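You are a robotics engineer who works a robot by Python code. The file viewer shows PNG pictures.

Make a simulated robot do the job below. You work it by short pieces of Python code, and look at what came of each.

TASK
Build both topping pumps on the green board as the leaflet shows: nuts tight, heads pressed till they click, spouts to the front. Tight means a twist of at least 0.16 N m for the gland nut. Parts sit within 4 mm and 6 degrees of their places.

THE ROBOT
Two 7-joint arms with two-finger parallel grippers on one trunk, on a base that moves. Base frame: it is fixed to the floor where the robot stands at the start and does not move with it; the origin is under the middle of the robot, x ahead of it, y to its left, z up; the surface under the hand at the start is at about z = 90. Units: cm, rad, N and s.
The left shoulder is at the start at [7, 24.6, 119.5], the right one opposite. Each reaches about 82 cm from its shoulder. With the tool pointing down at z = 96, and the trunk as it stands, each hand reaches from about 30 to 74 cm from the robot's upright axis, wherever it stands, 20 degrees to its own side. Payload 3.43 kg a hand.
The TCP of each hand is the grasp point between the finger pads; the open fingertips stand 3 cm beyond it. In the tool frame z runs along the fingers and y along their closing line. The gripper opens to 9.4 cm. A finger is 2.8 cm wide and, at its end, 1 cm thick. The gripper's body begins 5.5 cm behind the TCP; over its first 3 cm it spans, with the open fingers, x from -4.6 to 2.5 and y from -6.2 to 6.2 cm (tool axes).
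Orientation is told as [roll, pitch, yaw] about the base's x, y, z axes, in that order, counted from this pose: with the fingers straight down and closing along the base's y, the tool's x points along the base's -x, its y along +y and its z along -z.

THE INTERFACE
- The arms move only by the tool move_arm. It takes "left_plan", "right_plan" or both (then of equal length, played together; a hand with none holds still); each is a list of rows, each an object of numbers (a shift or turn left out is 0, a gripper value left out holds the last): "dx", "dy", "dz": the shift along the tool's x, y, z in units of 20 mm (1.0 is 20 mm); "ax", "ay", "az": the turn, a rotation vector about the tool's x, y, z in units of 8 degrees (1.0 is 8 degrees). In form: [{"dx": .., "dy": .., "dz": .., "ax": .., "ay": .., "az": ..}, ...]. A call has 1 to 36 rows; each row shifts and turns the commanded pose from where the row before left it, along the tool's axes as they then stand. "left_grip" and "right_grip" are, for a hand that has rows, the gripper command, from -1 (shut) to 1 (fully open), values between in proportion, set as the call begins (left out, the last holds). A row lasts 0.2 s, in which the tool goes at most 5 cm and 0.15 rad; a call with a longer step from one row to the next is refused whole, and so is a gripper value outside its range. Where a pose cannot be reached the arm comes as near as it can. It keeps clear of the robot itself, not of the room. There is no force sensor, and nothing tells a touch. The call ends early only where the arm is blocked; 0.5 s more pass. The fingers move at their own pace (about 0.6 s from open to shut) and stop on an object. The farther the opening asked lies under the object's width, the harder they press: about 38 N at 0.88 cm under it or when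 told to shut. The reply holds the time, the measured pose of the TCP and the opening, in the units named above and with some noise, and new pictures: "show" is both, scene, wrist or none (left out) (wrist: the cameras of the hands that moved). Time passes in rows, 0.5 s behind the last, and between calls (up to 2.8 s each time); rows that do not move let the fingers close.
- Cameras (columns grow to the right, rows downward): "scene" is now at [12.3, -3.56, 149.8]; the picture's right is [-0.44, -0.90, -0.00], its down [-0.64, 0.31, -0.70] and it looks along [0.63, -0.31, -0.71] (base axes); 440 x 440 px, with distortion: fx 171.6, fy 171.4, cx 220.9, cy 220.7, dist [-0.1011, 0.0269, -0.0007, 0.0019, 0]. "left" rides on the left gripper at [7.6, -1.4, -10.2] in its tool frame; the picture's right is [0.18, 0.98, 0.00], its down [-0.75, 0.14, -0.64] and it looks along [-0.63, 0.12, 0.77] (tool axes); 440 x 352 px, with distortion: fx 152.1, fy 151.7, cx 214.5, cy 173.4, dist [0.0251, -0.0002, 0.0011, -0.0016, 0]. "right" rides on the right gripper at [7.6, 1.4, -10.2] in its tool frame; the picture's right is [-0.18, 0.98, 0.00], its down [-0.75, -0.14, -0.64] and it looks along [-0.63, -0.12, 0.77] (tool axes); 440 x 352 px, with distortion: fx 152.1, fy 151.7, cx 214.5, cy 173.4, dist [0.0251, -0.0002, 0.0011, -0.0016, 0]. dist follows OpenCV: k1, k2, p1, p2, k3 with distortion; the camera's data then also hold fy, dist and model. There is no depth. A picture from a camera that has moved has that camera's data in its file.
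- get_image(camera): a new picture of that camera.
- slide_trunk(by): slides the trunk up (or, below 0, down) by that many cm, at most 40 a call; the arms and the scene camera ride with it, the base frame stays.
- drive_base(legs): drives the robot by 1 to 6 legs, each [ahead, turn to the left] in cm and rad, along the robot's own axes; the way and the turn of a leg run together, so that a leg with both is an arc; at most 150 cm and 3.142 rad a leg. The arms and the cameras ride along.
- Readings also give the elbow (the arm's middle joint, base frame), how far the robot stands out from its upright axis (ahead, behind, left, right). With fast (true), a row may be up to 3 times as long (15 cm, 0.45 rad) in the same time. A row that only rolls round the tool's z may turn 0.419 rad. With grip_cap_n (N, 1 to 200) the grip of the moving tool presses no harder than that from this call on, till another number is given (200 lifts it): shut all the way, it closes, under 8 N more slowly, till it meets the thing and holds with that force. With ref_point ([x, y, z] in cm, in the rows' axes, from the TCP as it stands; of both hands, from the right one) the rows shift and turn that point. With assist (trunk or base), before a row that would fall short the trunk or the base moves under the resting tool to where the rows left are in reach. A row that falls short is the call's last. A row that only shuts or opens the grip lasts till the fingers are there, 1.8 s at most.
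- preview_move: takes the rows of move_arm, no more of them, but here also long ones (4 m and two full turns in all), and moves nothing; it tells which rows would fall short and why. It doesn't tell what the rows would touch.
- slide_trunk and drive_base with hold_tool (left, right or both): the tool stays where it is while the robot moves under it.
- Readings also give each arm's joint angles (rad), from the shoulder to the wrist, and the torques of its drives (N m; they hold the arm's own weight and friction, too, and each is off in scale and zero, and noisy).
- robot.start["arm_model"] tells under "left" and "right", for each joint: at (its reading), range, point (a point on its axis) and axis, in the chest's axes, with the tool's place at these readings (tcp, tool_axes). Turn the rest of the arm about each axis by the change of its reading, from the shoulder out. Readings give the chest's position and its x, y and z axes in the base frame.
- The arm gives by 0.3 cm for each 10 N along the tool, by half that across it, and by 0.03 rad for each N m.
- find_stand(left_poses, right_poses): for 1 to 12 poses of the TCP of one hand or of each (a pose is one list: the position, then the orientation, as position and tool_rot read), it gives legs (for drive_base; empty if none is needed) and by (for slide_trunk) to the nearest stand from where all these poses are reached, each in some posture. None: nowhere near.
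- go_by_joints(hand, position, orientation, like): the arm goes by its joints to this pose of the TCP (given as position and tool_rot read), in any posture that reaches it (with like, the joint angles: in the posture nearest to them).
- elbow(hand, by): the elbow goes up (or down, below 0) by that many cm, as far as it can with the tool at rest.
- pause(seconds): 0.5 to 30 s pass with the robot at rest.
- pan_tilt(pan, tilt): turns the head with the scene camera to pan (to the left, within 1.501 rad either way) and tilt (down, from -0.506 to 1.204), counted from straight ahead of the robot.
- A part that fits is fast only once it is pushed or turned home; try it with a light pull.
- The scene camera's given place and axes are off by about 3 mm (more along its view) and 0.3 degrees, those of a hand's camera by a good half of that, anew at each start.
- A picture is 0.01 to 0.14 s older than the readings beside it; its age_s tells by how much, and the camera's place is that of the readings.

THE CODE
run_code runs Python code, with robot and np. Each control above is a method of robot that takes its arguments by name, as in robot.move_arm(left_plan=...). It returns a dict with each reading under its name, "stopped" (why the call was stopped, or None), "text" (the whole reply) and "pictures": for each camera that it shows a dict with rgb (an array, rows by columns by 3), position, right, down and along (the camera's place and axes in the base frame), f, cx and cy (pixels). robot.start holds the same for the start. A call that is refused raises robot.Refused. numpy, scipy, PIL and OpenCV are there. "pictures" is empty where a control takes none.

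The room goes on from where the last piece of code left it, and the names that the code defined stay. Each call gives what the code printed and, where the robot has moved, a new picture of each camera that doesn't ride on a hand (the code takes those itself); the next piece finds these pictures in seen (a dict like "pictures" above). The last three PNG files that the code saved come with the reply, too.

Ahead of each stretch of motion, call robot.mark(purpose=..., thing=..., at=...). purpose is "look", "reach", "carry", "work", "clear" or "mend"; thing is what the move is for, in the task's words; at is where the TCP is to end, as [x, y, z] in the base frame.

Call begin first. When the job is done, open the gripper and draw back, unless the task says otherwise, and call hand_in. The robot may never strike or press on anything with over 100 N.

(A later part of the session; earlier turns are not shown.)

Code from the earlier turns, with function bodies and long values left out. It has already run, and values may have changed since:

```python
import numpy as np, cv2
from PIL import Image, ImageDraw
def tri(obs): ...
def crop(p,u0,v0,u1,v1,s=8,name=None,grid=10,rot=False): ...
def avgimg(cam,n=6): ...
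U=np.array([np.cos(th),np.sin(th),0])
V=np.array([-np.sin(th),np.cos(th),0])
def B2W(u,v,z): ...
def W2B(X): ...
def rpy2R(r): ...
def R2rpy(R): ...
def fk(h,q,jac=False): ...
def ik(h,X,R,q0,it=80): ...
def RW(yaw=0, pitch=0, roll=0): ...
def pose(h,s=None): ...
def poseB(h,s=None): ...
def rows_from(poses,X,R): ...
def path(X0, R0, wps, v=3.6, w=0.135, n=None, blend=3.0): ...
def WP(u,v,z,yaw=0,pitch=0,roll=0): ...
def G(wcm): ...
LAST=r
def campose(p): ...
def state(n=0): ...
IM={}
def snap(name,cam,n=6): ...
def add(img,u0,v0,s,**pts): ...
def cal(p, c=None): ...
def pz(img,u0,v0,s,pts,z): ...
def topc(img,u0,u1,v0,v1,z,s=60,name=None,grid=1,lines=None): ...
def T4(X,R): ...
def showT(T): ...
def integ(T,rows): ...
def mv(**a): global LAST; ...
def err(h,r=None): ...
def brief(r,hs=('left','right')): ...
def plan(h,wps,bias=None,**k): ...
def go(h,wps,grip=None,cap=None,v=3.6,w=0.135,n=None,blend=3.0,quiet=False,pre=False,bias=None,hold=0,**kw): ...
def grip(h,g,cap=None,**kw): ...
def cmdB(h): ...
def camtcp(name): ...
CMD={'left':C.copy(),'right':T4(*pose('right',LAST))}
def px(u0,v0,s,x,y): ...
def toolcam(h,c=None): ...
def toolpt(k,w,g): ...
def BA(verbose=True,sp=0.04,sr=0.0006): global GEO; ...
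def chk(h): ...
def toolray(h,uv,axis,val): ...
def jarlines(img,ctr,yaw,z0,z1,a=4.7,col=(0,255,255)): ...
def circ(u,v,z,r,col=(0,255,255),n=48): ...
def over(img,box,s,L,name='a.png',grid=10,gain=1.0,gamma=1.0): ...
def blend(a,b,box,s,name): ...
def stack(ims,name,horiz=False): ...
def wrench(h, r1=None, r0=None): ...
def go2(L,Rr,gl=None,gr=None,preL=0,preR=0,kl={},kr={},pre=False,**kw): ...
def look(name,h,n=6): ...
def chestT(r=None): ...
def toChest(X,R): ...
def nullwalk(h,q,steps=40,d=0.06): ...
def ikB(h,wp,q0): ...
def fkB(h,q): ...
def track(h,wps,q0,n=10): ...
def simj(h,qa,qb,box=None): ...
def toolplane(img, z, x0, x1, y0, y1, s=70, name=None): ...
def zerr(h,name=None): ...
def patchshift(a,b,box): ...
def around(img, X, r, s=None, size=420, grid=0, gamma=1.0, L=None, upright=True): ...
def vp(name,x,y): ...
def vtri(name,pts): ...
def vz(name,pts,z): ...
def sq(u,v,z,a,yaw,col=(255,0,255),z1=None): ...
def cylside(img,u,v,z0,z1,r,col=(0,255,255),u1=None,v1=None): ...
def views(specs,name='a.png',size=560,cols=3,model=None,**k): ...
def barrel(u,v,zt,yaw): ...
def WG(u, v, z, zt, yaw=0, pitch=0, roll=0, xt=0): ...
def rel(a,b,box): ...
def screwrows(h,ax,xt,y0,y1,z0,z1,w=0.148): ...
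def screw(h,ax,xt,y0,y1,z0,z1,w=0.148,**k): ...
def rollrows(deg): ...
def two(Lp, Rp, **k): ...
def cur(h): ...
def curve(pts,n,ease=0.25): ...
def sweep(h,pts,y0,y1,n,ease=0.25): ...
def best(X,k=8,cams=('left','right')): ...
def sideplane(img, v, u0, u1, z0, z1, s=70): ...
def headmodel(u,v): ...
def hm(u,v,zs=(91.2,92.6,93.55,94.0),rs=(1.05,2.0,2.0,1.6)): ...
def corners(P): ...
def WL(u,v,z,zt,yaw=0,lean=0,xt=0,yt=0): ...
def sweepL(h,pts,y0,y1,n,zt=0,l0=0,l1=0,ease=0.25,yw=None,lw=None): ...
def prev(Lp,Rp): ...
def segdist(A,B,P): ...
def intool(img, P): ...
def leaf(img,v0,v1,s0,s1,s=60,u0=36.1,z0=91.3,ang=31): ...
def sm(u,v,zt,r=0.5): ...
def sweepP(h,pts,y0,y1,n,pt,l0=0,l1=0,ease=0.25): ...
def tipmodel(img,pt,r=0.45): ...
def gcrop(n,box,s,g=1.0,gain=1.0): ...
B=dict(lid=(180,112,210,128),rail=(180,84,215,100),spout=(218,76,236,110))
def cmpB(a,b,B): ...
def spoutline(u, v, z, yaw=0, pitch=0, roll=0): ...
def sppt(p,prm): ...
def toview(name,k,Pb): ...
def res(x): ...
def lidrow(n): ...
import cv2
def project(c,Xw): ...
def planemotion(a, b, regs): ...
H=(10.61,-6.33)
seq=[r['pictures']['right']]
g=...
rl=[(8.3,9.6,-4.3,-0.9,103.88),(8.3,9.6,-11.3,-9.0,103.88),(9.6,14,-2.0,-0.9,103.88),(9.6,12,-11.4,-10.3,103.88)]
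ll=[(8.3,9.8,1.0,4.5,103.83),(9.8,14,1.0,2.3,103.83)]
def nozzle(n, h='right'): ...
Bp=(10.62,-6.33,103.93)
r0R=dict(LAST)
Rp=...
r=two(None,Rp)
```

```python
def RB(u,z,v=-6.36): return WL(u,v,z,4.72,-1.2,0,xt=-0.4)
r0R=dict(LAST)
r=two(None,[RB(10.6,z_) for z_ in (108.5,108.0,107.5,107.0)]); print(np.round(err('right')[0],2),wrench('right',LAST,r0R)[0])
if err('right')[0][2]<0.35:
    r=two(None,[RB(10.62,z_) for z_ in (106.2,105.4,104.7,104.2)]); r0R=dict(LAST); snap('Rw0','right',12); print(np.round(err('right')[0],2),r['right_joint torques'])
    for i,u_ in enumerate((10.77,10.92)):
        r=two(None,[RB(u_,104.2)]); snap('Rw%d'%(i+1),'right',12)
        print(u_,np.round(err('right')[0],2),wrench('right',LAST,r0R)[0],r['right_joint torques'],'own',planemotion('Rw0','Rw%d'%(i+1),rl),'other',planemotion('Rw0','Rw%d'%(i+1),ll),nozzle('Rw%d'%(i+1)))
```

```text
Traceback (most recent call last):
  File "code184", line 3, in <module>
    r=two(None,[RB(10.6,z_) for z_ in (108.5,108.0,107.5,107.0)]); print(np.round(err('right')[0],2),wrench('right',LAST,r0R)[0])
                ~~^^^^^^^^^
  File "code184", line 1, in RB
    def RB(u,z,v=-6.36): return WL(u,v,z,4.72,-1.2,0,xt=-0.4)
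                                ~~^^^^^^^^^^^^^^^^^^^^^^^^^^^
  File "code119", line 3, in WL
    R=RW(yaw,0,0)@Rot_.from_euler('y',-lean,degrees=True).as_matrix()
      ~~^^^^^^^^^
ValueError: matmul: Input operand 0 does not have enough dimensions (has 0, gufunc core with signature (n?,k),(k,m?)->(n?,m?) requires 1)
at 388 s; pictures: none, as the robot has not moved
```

```python
import dis
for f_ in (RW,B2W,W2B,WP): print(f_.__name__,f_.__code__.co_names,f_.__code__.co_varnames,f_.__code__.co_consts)
dis.dis(RW)
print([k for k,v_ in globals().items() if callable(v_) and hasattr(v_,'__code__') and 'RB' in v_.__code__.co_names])
```

```text
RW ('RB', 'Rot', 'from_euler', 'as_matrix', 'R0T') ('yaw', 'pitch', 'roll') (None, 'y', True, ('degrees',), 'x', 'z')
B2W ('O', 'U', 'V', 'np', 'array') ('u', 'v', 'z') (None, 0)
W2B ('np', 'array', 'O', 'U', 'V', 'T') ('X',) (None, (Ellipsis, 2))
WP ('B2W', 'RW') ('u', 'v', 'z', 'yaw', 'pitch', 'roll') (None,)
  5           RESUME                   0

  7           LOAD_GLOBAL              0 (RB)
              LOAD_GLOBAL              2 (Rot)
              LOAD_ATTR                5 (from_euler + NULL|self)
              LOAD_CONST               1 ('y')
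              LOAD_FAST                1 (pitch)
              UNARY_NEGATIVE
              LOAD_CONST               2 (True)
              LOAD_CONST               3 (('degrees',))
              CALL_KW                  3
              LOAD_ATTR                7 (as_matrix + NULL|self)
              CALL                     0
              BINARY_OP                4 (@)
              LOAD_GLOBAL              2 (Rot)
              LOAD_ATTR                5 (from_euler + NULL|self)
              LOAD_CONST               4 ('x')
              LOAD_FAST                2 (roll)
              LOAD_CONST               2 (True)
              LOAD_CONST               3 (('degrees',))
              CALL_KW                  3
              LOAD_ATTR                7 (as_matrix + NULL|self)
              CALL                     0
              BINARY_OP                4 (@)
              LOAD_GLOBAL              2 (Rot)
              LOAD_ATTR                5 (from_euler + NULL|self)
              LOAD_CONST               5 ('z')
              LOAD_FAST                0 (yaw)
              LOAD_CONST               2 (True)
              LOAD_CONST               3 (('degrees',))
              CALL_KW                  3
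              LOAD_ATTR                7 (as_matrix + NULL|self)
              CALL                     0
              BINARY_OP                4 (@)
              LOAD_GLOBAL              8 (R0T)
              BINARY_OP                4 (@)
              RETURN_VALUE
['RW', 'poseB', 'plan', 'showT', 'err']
at 388 s; pictures: none, as the robot has not moved
```

```python
RB=np.c_[U,V,[0,0,1.]]
print(RB,cmdB('right'),np.round(err('right')[0],2))
P_=WL(10.66,-6.33,109.0,4.72,-1,0,xt=-0.4); print(np.abs(P_[0]-CMD['right'][:3,3]).max(),np.abs(P_[1]-CMD['right'][:3,:3]).max())
print(W2B(B2W(1,2,3)), B, H)
```

```text
[[ 0.96682339  0.25544576  0.        ]
 [-0.25544576  0.96682339  0.        ]
 [ 0.          0.          1.        ]] (array([ 10.26,  -6.32, 113.72]), array([-1.,  0.,  0.])) [-0.01  0.09  0.1 ]
5.684341886080802e-14 1.454392162258955e-14
[1. 2. 3.] {'lid': (180, 112, 210, 128), 'rail': (180, 84, 215, 100), 'spout': (218, 76, 236, 110)} (10.61, -6.33)
at 388 s; pictures: none, as the robot has not moved
```

```python
def spR(u,z,v=-6.36): return WL(u,v,z,4.72,-1.2,0,xt=-0.4)
r0R=dict(LAST)
r=two(None,[spR(10.6,z_) for z_ in (108.5,108.0,107.5,107.0)]); print(np.round(err('right')[0],2),wrench('right',LAST,r0R)[0])
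if err('right')[0][2]<0.35:
    r=two(None,[spR(10.62,z_) for z_ in (106.2,105.4,104.7,104.2)]); r0R=dict(LAST); snap('Rw0','right',12); print(np.round(err('right')[0],2),r['right_joint torques'],nozzle('Rw0'))
    for i,u_ in enumerate((10.77,10.92)):
        r=two(None,[spR(u_,104.2)]); snap('Rw%d'%(i+1),'right',12)
        print(u_,np.round(err('right')[0],2),wrench('right',LAST,r0R)[0],r['right_joint torques'],'own',planemotion('Rw0','Rw%d'%(i+1),rl),'other',planemotion('Rw0','Rw%d'%(i+1),ll),nozzle('Rw%d'%(i+1)))
```

```text
[ 0.16  0.1  -0.04] [ 2.9 -1.1  2.9]
[ 0.05  0.14 -0.03] [7.82, 2.87, 4.15, -6.22, -0.02, 0.02, -0.13] (np.float64(199.06), np.float64(75.81))
10.77 [0.04 0.25 0.04] [-2.1 -0.8 -0.8] [7.97, 2.69, 4.01, -6.76, -0.05, -0.11, -0.16] own [-0.069 -0.014  0.017  1.027] other [-0.189 -0.133  0.325  1.016] (np.float64(199.0), np.float64(75.94))
10.92 [-0.06  0.12  0.06] [-4.2 -1.4 -1.1] [8.44, 2.83, 4.03, -7.72, -0.41, 0.07, -0.17] own [-0.086 -0.021  0.03   1.034] other [-0.292 -0.188  0.457  1.024] (np.float64(199.06), np.float64(75.81))
at 391 s; pictures: scene
```

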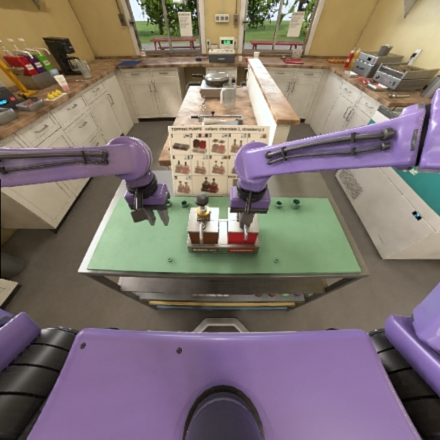

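```python
import inspect
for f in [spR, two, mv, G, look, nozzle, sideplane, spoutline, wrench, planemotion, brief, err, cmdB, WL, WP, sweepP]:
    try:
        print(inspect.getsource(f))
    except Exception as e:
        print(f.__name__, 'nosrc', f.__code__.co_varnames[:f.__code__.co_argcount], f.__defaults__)
print(cmdB('right'), cmdB('left'))
```

```text
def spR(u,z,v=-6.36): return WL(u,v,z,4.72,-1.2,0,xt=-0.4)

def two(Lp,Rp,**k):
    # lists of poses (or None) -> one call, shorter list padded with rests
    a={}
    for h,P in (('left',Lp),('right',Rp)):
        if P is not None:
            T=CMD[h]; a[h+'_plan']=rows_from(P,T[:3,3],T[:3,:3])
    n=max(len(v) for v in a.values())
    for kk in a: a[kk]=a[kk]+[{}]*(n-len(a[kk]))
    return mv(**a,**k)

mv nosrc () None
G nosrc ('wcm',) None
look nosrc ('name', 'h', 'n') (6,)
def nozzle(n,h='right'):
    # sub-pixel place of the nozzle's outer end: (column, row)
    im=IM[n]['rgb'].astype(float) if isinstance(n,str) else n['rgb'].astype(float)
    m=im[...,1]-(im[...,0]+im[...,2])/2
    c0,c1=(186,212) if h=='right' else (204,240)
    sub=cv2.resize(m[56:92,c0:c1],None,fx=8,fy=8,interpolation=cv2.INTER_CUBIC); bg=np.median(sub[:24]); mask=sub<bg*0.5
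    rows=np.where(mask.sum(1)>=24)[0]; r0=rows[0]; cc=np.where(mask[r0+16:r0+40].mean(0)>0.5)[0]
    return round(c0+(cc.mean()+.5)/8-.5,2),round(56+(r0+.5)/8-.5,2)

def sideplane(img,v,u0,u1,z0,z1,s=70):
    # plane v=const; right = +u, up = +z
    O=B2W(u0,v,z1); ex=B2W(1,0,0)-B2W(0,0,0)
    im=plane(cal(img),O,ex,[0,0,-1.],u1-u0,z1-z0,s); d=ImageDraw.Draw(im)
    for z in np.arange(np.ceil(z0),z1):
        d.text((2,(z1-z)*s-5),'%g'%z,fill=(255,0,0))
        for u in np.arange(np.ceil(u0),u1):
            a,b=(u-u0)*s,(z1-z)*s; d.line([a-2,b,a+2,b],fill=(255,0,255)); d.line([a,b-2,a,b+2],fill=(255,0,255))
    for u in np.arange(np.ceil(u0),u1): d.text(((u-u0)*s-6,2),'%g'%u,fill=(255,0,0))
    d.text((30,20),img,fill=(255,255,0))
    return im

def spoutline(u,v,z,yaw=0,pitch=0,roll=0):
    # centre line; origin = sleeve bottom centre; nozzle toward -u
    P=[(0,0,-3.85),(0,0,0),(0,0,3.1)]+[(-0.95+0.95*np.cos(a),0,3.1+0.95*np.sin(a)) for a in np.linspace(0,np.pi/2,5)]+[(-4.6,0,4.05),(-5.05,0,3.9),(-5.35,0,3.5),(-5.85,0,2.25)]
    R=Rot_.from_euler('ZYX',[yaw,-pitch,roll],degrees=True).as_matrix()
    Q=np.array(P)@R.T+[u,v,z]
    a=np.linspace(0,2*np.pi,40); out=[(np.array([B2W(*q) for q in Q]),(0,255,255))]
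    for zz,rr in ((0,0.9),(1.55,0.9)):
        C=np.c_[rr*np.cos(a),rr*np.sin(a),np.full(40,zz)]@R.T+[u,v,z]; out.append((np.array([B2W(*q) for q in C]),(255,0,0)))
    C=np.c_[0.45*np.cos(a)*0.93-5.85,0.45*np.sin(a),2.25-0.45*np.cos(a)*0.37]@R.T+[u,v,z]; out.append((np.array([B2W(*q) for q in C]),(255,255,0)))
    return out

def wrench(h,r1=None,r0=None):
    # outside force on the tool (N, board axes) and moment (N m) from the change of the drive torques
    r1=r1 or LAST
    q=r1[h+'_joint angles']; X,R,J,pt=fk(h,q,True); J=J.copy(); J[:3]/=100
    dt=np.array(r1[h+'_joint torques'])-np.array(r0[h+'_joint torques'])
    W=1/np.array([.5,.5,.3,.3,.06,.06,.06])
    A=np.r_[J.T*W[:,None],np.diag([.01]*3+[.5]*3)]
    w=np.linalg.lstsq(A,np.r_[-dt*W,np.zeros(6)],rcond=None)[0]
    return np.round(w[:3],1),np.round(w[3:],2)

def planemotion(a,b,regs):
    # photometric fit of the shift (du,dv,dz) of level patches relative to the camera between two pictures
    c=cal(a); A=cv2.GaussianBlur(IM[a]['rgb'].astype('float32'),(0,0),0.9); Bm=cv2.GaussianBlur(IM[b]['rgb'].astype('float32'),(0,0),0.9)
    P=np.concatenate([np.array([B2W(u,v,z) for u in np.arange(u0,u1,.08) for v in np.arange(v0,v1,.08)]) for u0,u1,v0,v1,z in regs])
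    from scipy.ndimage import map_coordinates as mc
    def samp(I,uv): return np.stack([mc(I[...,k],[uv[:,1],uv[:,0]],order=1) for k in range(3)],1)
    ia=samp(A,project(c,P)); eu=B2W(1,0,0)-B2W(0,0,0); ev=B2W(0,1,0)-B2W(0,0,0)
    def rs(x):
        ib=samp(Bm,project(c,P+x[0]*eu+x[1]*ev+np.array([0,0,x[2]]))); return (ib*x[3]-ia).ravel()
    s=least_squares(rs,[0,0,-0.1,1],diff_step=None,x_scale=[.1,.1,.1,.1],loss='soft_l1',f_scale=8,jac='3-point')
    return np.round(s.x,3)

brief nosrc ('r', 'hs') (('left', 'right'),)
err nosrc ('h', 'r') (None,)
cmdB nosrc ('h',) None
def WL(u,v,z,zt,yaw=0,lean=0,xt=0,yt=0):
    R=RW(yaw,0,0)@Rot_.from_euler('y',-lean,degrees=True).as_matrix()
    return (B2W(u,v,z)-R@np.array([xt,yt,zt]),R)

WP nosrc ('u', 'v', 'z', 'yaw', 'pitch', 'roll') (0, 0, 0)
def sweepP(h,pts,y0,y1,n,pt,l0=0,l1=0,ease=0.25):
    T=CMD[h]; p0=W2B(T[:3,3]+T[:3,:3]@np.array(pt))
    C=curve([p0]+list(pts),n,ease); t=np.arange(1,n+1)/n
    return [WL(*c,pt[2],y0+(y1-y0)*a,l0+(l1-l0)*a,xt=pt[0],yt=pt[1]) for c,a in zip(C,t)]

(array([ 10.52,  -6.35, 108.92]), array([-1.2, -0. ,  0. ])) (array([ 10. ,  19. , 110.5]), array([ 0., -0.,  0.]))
at 391 s; pictures: none, as the robot has not moved
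```

View /workdir/runs/start0/lf.png

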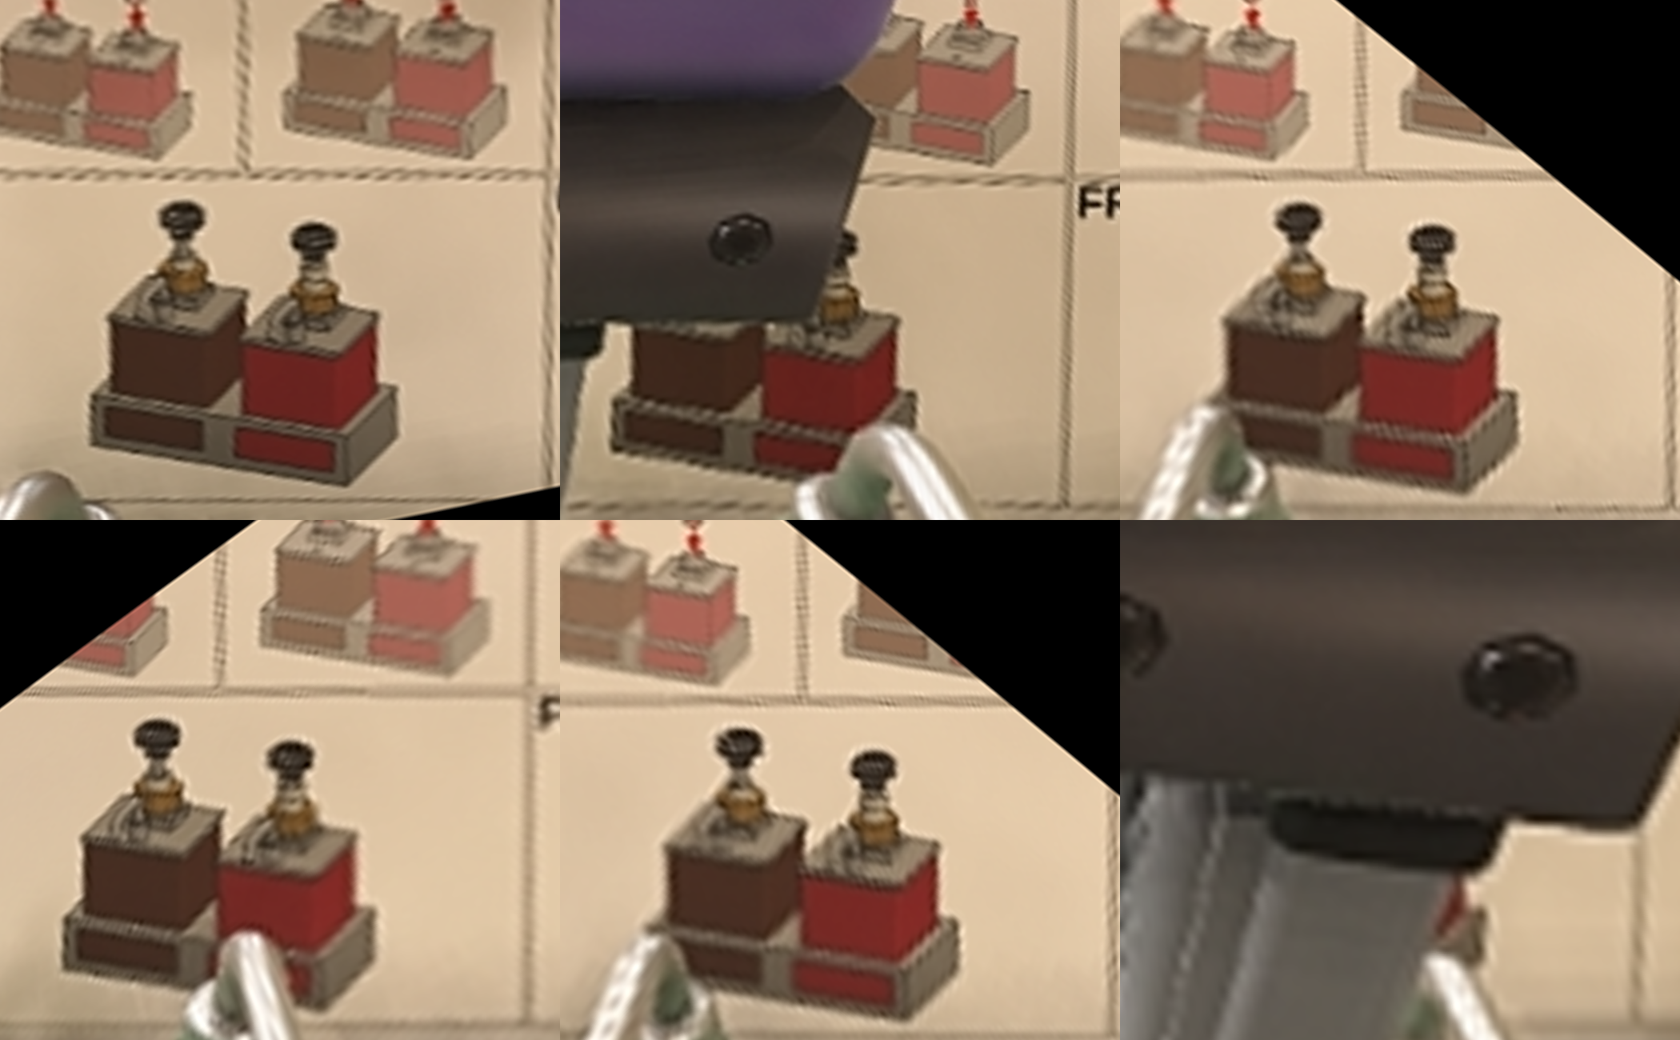

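View /workdir/runs/start0/lf1.png

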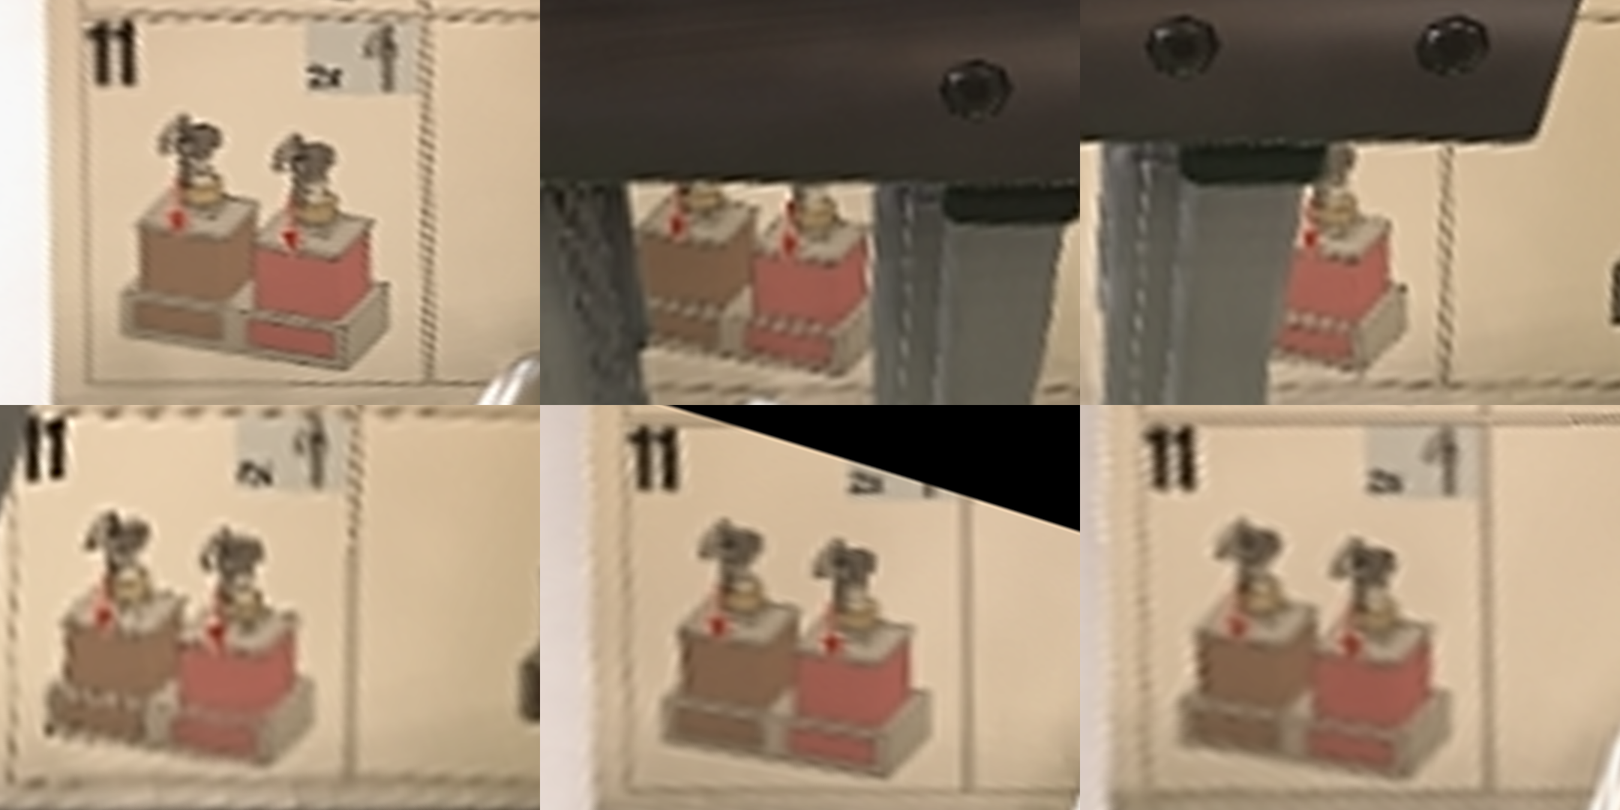

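View /workdir/runs/start0/lf2.png

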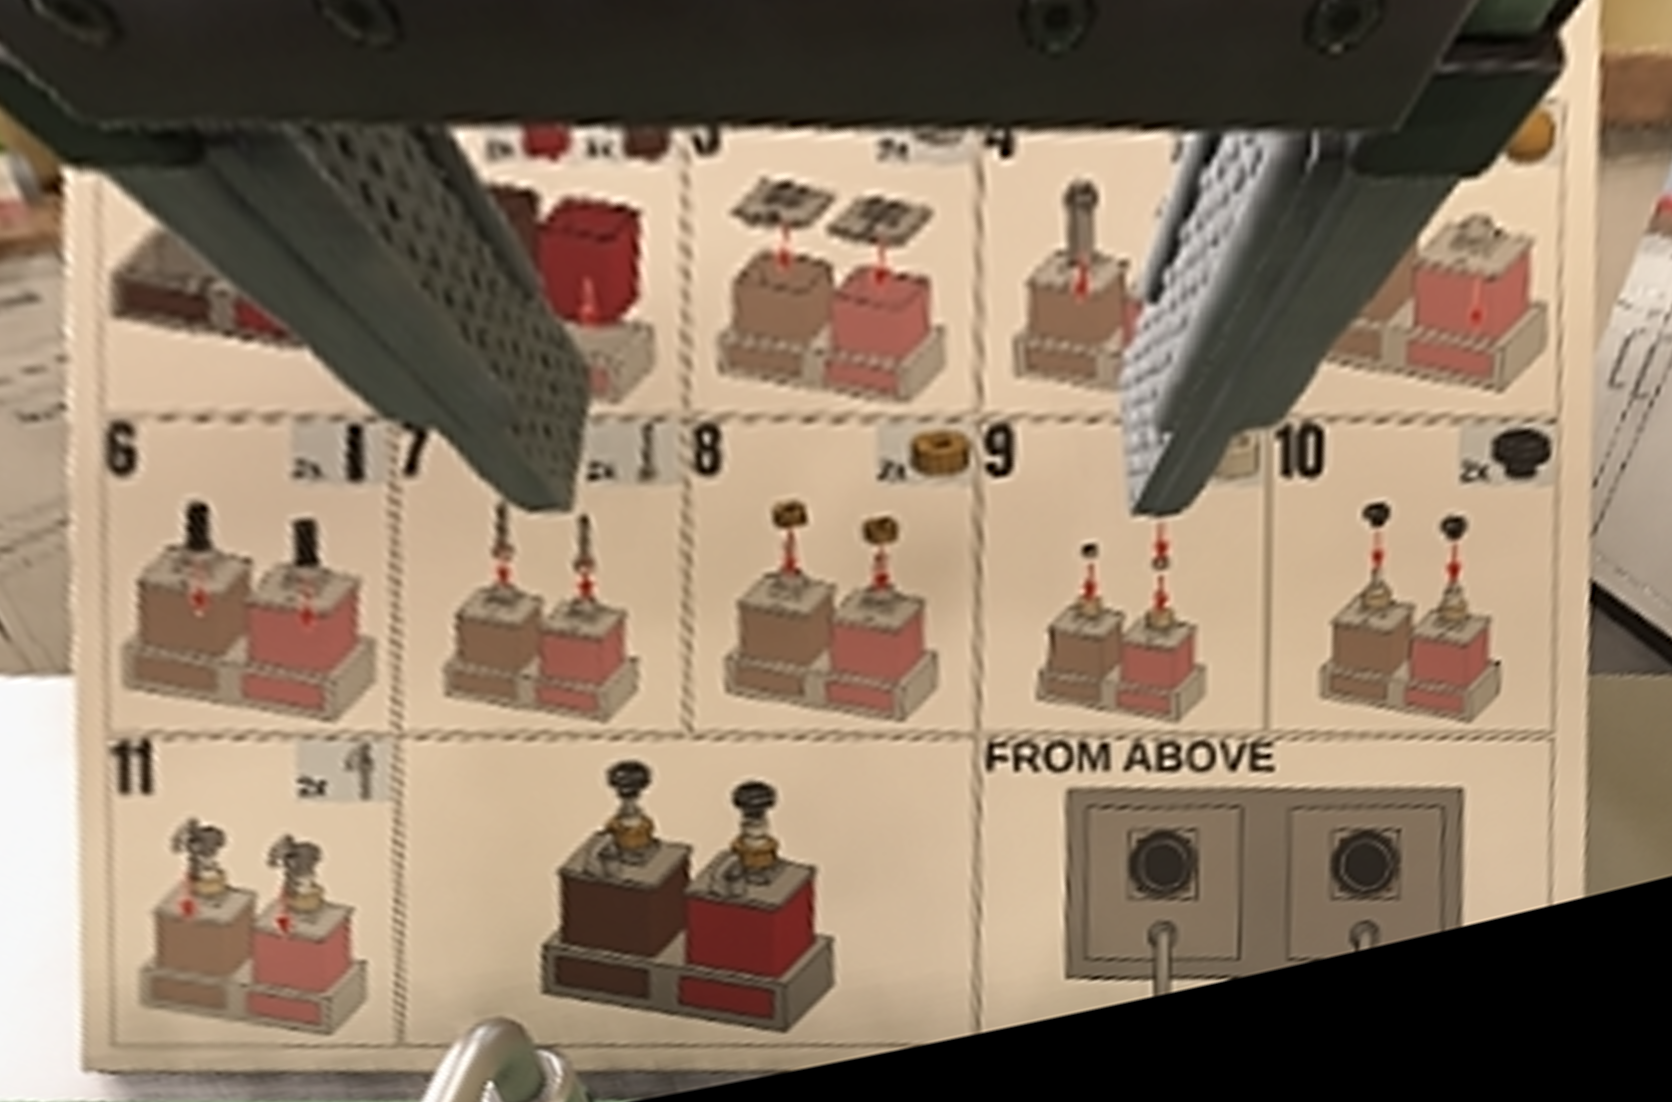

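View /workdir/runs/start0/lf3.png

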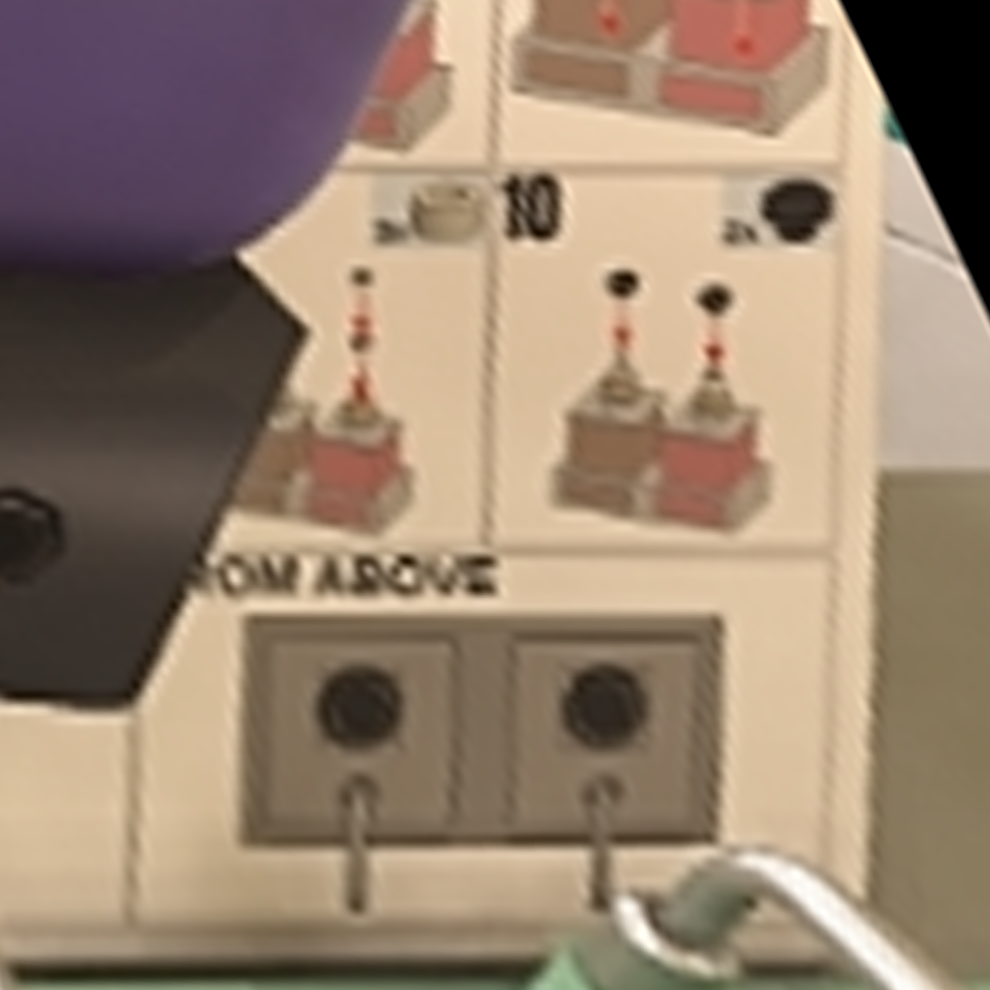

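```python
r0=LAST
robot.mark(purpose='carry',thing='right spout',at=list(map(float,spR(10.88,103.68)[0])))
r=two(None,[spR(10.9,103.95),spR(10.89,103.78),spR(10.88,103.68)])
brief(r,('right',)); print(wrench('right',LAST,r0))
look('R87','right',6); print(nozzle('R87'), planemotion('R86','R87',rl))
im=Image.fromarray(IM['R87']['rgb'].astype('uint8')).crop((130,40,290,200)).resize((960,960),Image.BICUBIC); im.save('a.png')
```

```text
right [ 10.4   -6.18 108.66] [-1.13 -0.17  0.  ] w 0.83 | meas-cmd [-0.08  0.17  0.26] [0.   0.17 0.07] | q [ 2.65  0.22  0.7   1.96 -0.25 -1.17  1.25]
(array([2.8, 2.2, 7.2]), array([-0.63,  1.05,  0.03]))
R87 cam-tcp [ 10.28  -6.29 108.64] [-1.07 -0.04 -0.02] cam-cmd [-0.2   0.06  0.24] [ 0.13 -0.04 -0.02]
(np.float64(199.0), np.float64(75.81)) [-1.279  0.048  5.003  1.02 ]
at 392 s; pictures: scene, a.png
```

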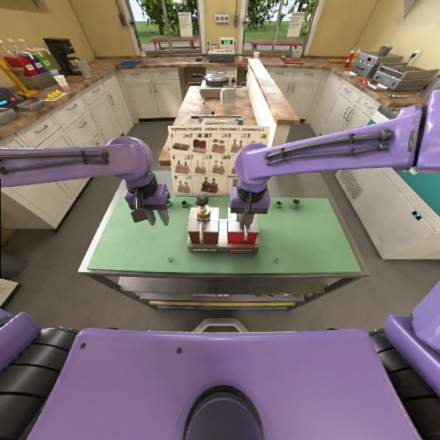

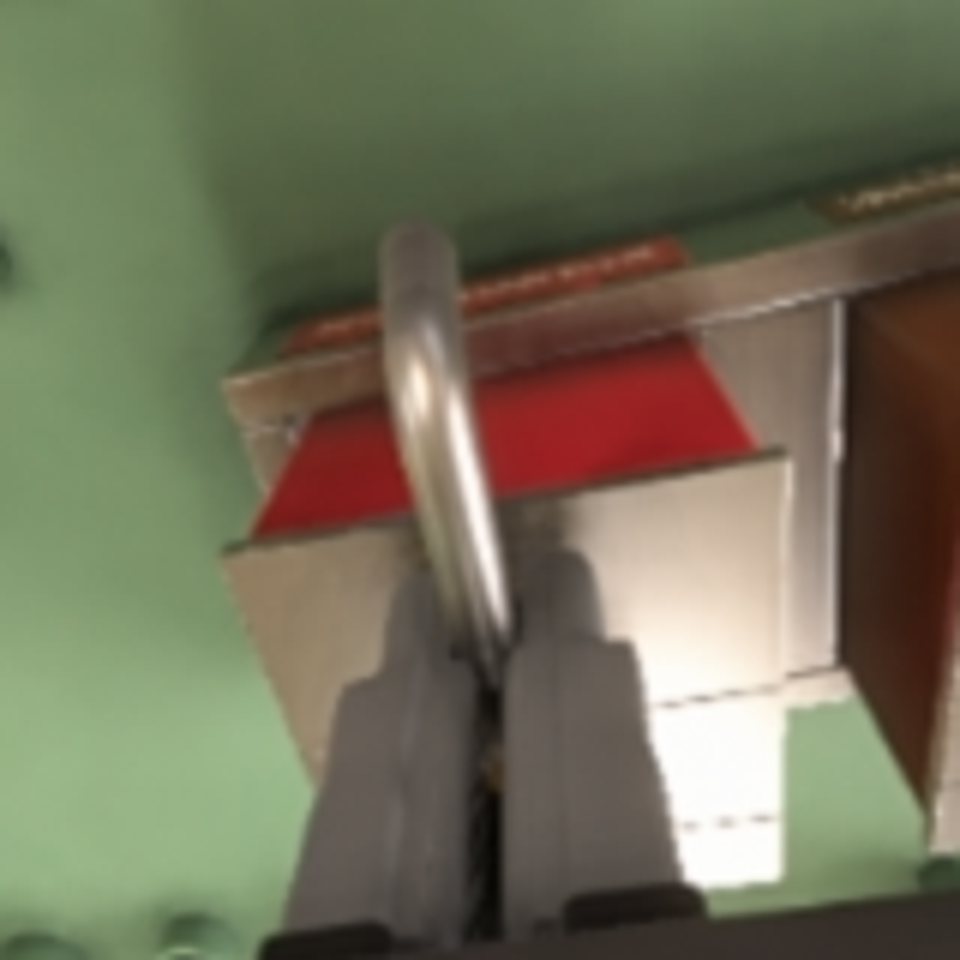

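```python
look('L106','left',10)
sideplane('L106',6.55,3,14,101,111,90).save('a.png')
im=Image.fromarray(IM['L106']['rgb'].astype('uint8')); im.resize((1320,1056),Image.BICUBIC).save('b.png')
```

```text
L106 cam-tcp [  9.83  18.98 110.47] [ 0.01 -0.01 -0.07] cam-cmd [-0.17 -0.02 -0.03] [ 0.01 -0.01 -0.07]
at 392 s; pictures: a.png, b.png
```

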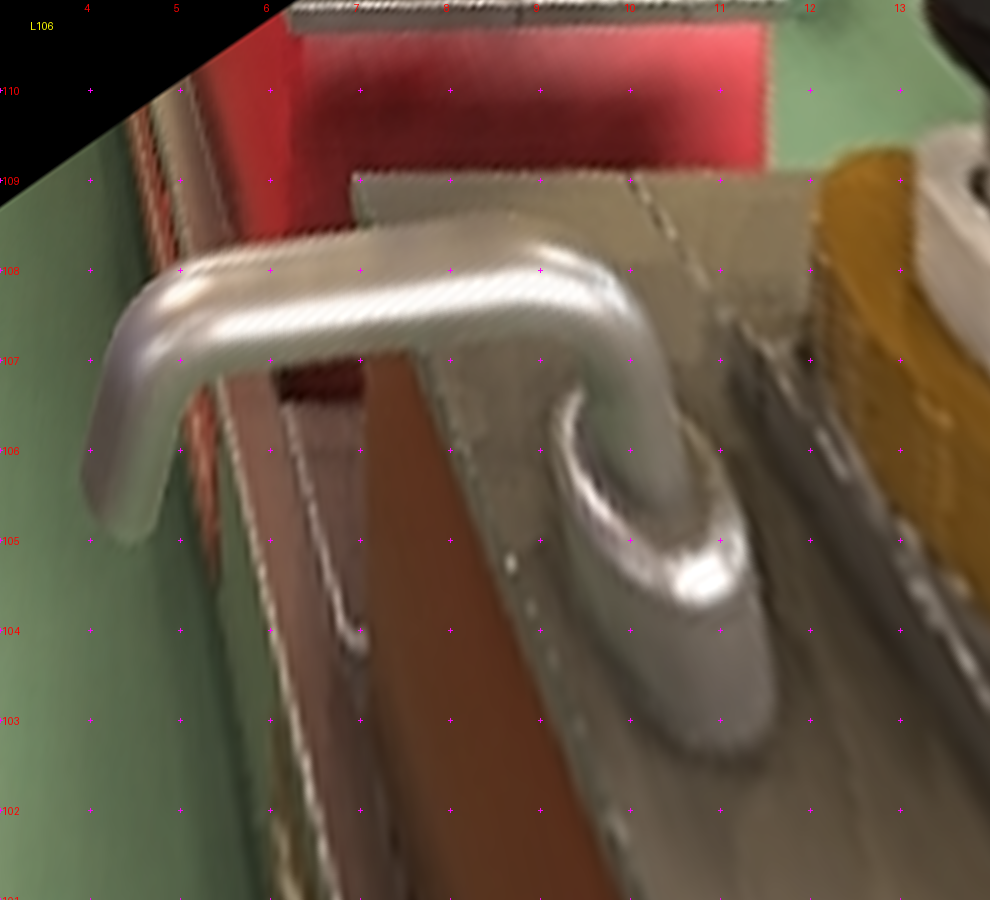

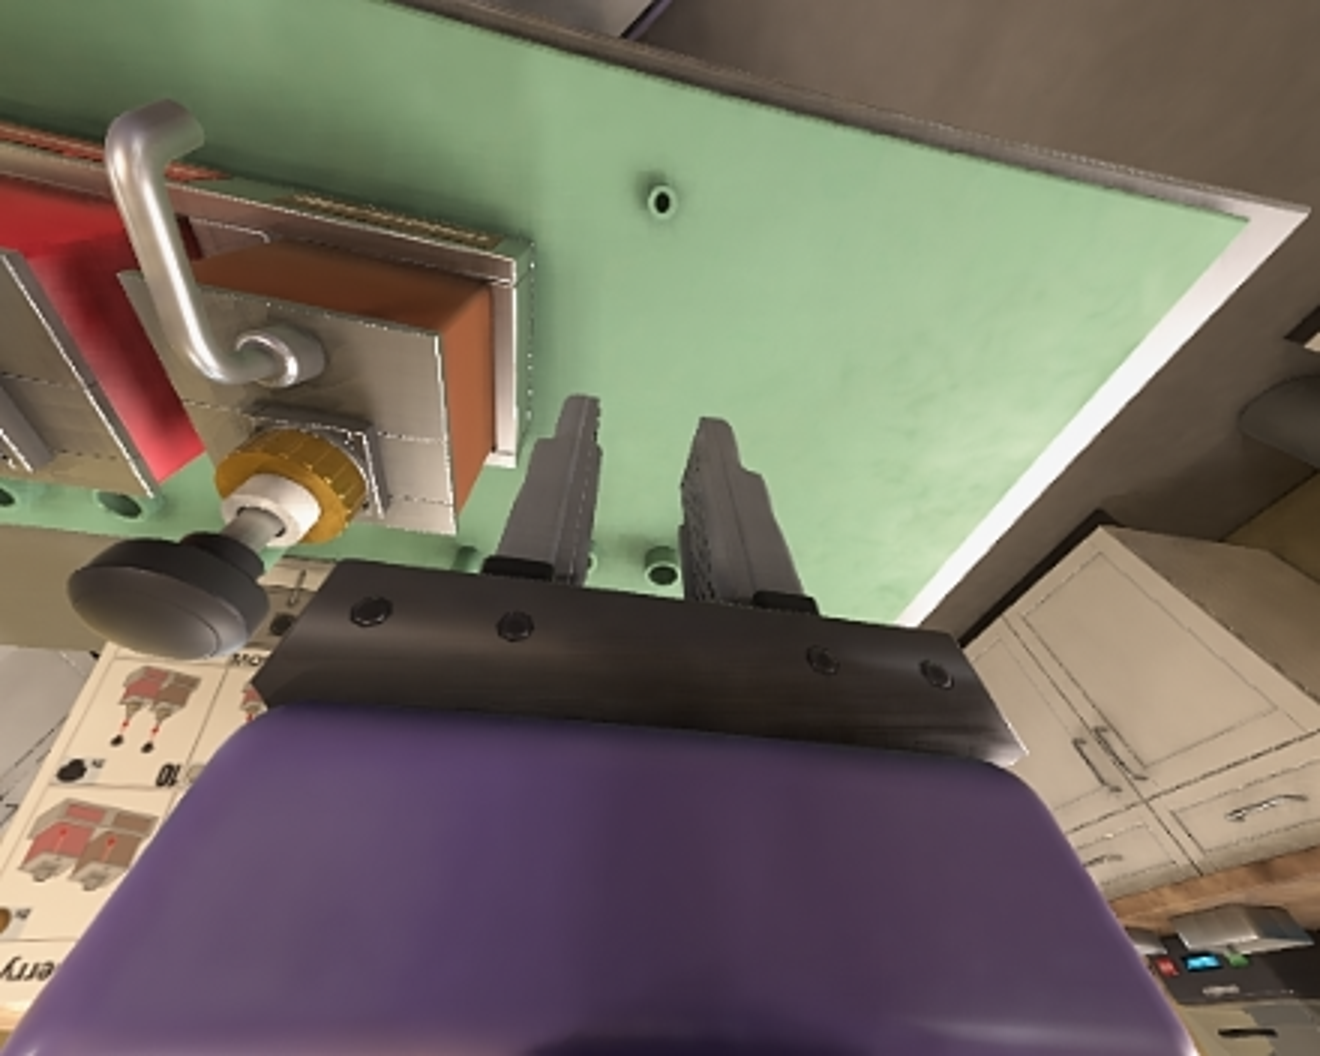

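```python
robot.mark(purpose='clear',thing='right spout',at=list(map(float,spR(10.88,104.6)[0])))
r1=LAST
r=two(None,[spR(10.88,103.72),spR(10.88,103.75),spR(10.88,103.75)],right_grip=G(1.3))
brief(r,('right',)); print(wrench('right',LAST,r1))
look('R88','right',6); print(nozzle('R88'), planemotion('R87','R88',rl))
im=Image.fromarray(IM['R88']['rgb'].astype('uint8')).crop((130,40,290,200)).resize((960,960),Image.BICUBIC); im.save('a.png')
```

```text
right [ 10.44  -6.21 108.59] [-1.01 -0.06 -0.06] w 1.32 | meas-cmd [-0.04  0.14  0.12] [-0.06  0.06  0.19] | q [ 2.65  0.22  0.69  1.96 -0.25 -1.17  1.25]
(array([ 1.8,  0.9, -2.9]), array([-0.09, -0.27,  0.01]))
R88 cam-tcp [ 10.35  -6.15 108.55] [-1.01 -0.02 -0.07] cam-cmd [-0.13  0.2   0.08] [ 0.19 -0.02 -0.07]
(np.float64(198.5), np.float64(72.69)) [-0.085 -0.004  0.064  1.045]
at 393 s; pictures: scene, a.png
```

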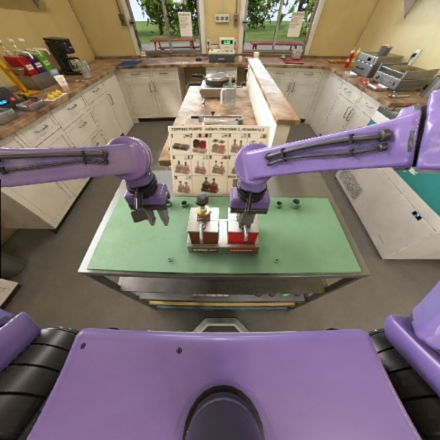

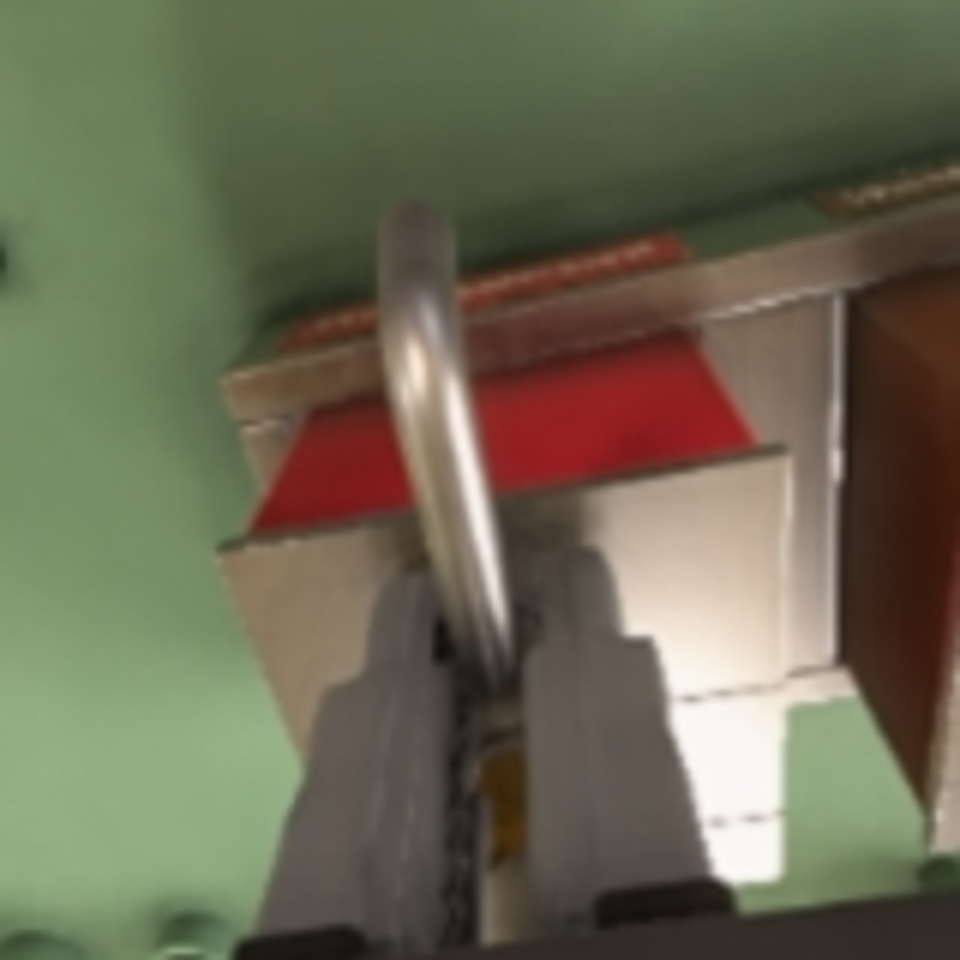

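```python
for i,z in enumerate([103.92,104.05,104.25]):
    zp=cmdB('right')[0][2]-4.72
    r=two(None,[spR(10.88,zp+(z-zp)*a) for a in (.33,.67,1)])
    n='R%d'%(89+i)
    look(n,'right',4); print(z,nozzle(n), planemotion('R88',n,rl), wrench('right',LAST,r1))
ims=[Image.fromarray(IM[n]['rgb'].astype('uint8')).crop((170,50,240,170)).resize((420,720),Image.BICUBIC) for n in ('R88','R89','R90','R91')]
W_=Image.new('RGB',(1680,720)); [W_.paste(m,(420*i,0)) for i,m in enumerate(ims)]; W_.save('a.png')
```

```text
R89 cam-tcp [ 10.38  -6.14 108.56] [-1.04 -0.08 -0.07] cam-cmd [-0.1   0.21 -0.08] [ 0.16 -0.08 -0.07]
103.92 (np.float64(198.31), np.float64(72.19)) [-0.011  0.002 -0.014  0.972] (array([ 4.8,  2.8, -6.2]), array([-0.39, -0.06,  0.01]))
R90 cam-tcp [ 10.33  -6.22 108.74] [-1.04 -0.08 -0.04] cam-cmd [-0.15  0.13 -0.03] [ 0.16 -0.08 -0.04]
104.05 (np.float64(197.06), np.float64(67.06)) [-0.03  -0.007 -0.083  0.948] (array([ 2.6,  1.2, -9. ]), array([ 0.03, -0.79, -0.  ]))
R91 cam-tcp [ 10.51  -6.21 108.81] [-1.01 -0.02 -0.06] cam-cmd [ 0.03  0.14 -0.16] [ 0.19 -0.02 -0.06]
104.25 (np.float64(198.12), np.float64(62.06)) [-0.063 -0.023 -0.211  0.99 ] (array([ 2.8,  1. , -8.6]), array([ 0.05, -0.75,  0.01]))
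at 395 s; pictures: scene, a.png
```

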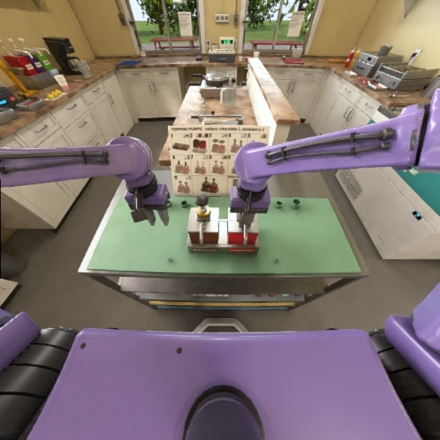

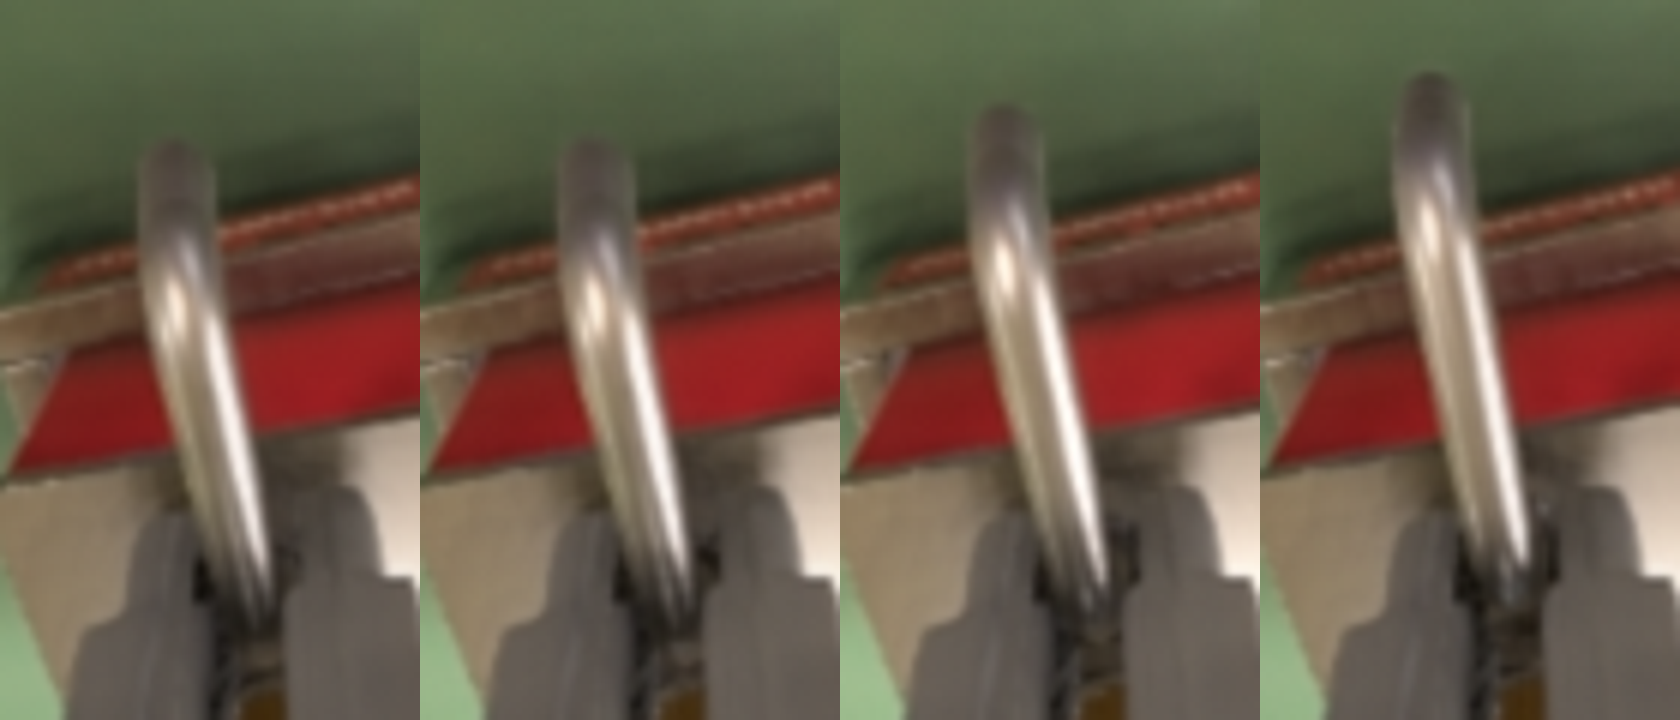

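```python
names=['L2','L3','L4','L5','L7','L8','L10','L12','L14','L15','L16','L17']
W_=Image.new('RGB',(1760,1056))
for i,n in enumerate(names):
    m=Image.fromarray(IM[n]['rgb'].astype('uint8')); ImageDraw.Draw(m).text((5,5),n,fill=(255,255,0)); W_.paste(m,(440*(i%4),352*(i//4)))
W_.save('a.png')
names=['L18','L19','L20','L21','L22','L23','L24','L25','L26','L27','L28','L29']
W_=Image.new('RGB',(1760,1056))
for i,n in enumerate(names):
    m=Image.fromarray(IM[n]['rgb'].astype('uint8')); ImageDraw.Draw(m).text((5,5),n,fill=(255,255,0)); W_.paste(m,(440*(i%4),352*(i//4)))
W_.save('b.png')
Image.fromarray(IM['S1']['rgb'].astype('uint8')).crop((70,110,380,300)).resize((1550,950),Image.BICUBIC).save('c.png')
```

```text
at 395 s; pictures: a.png, b.png, c.png
```

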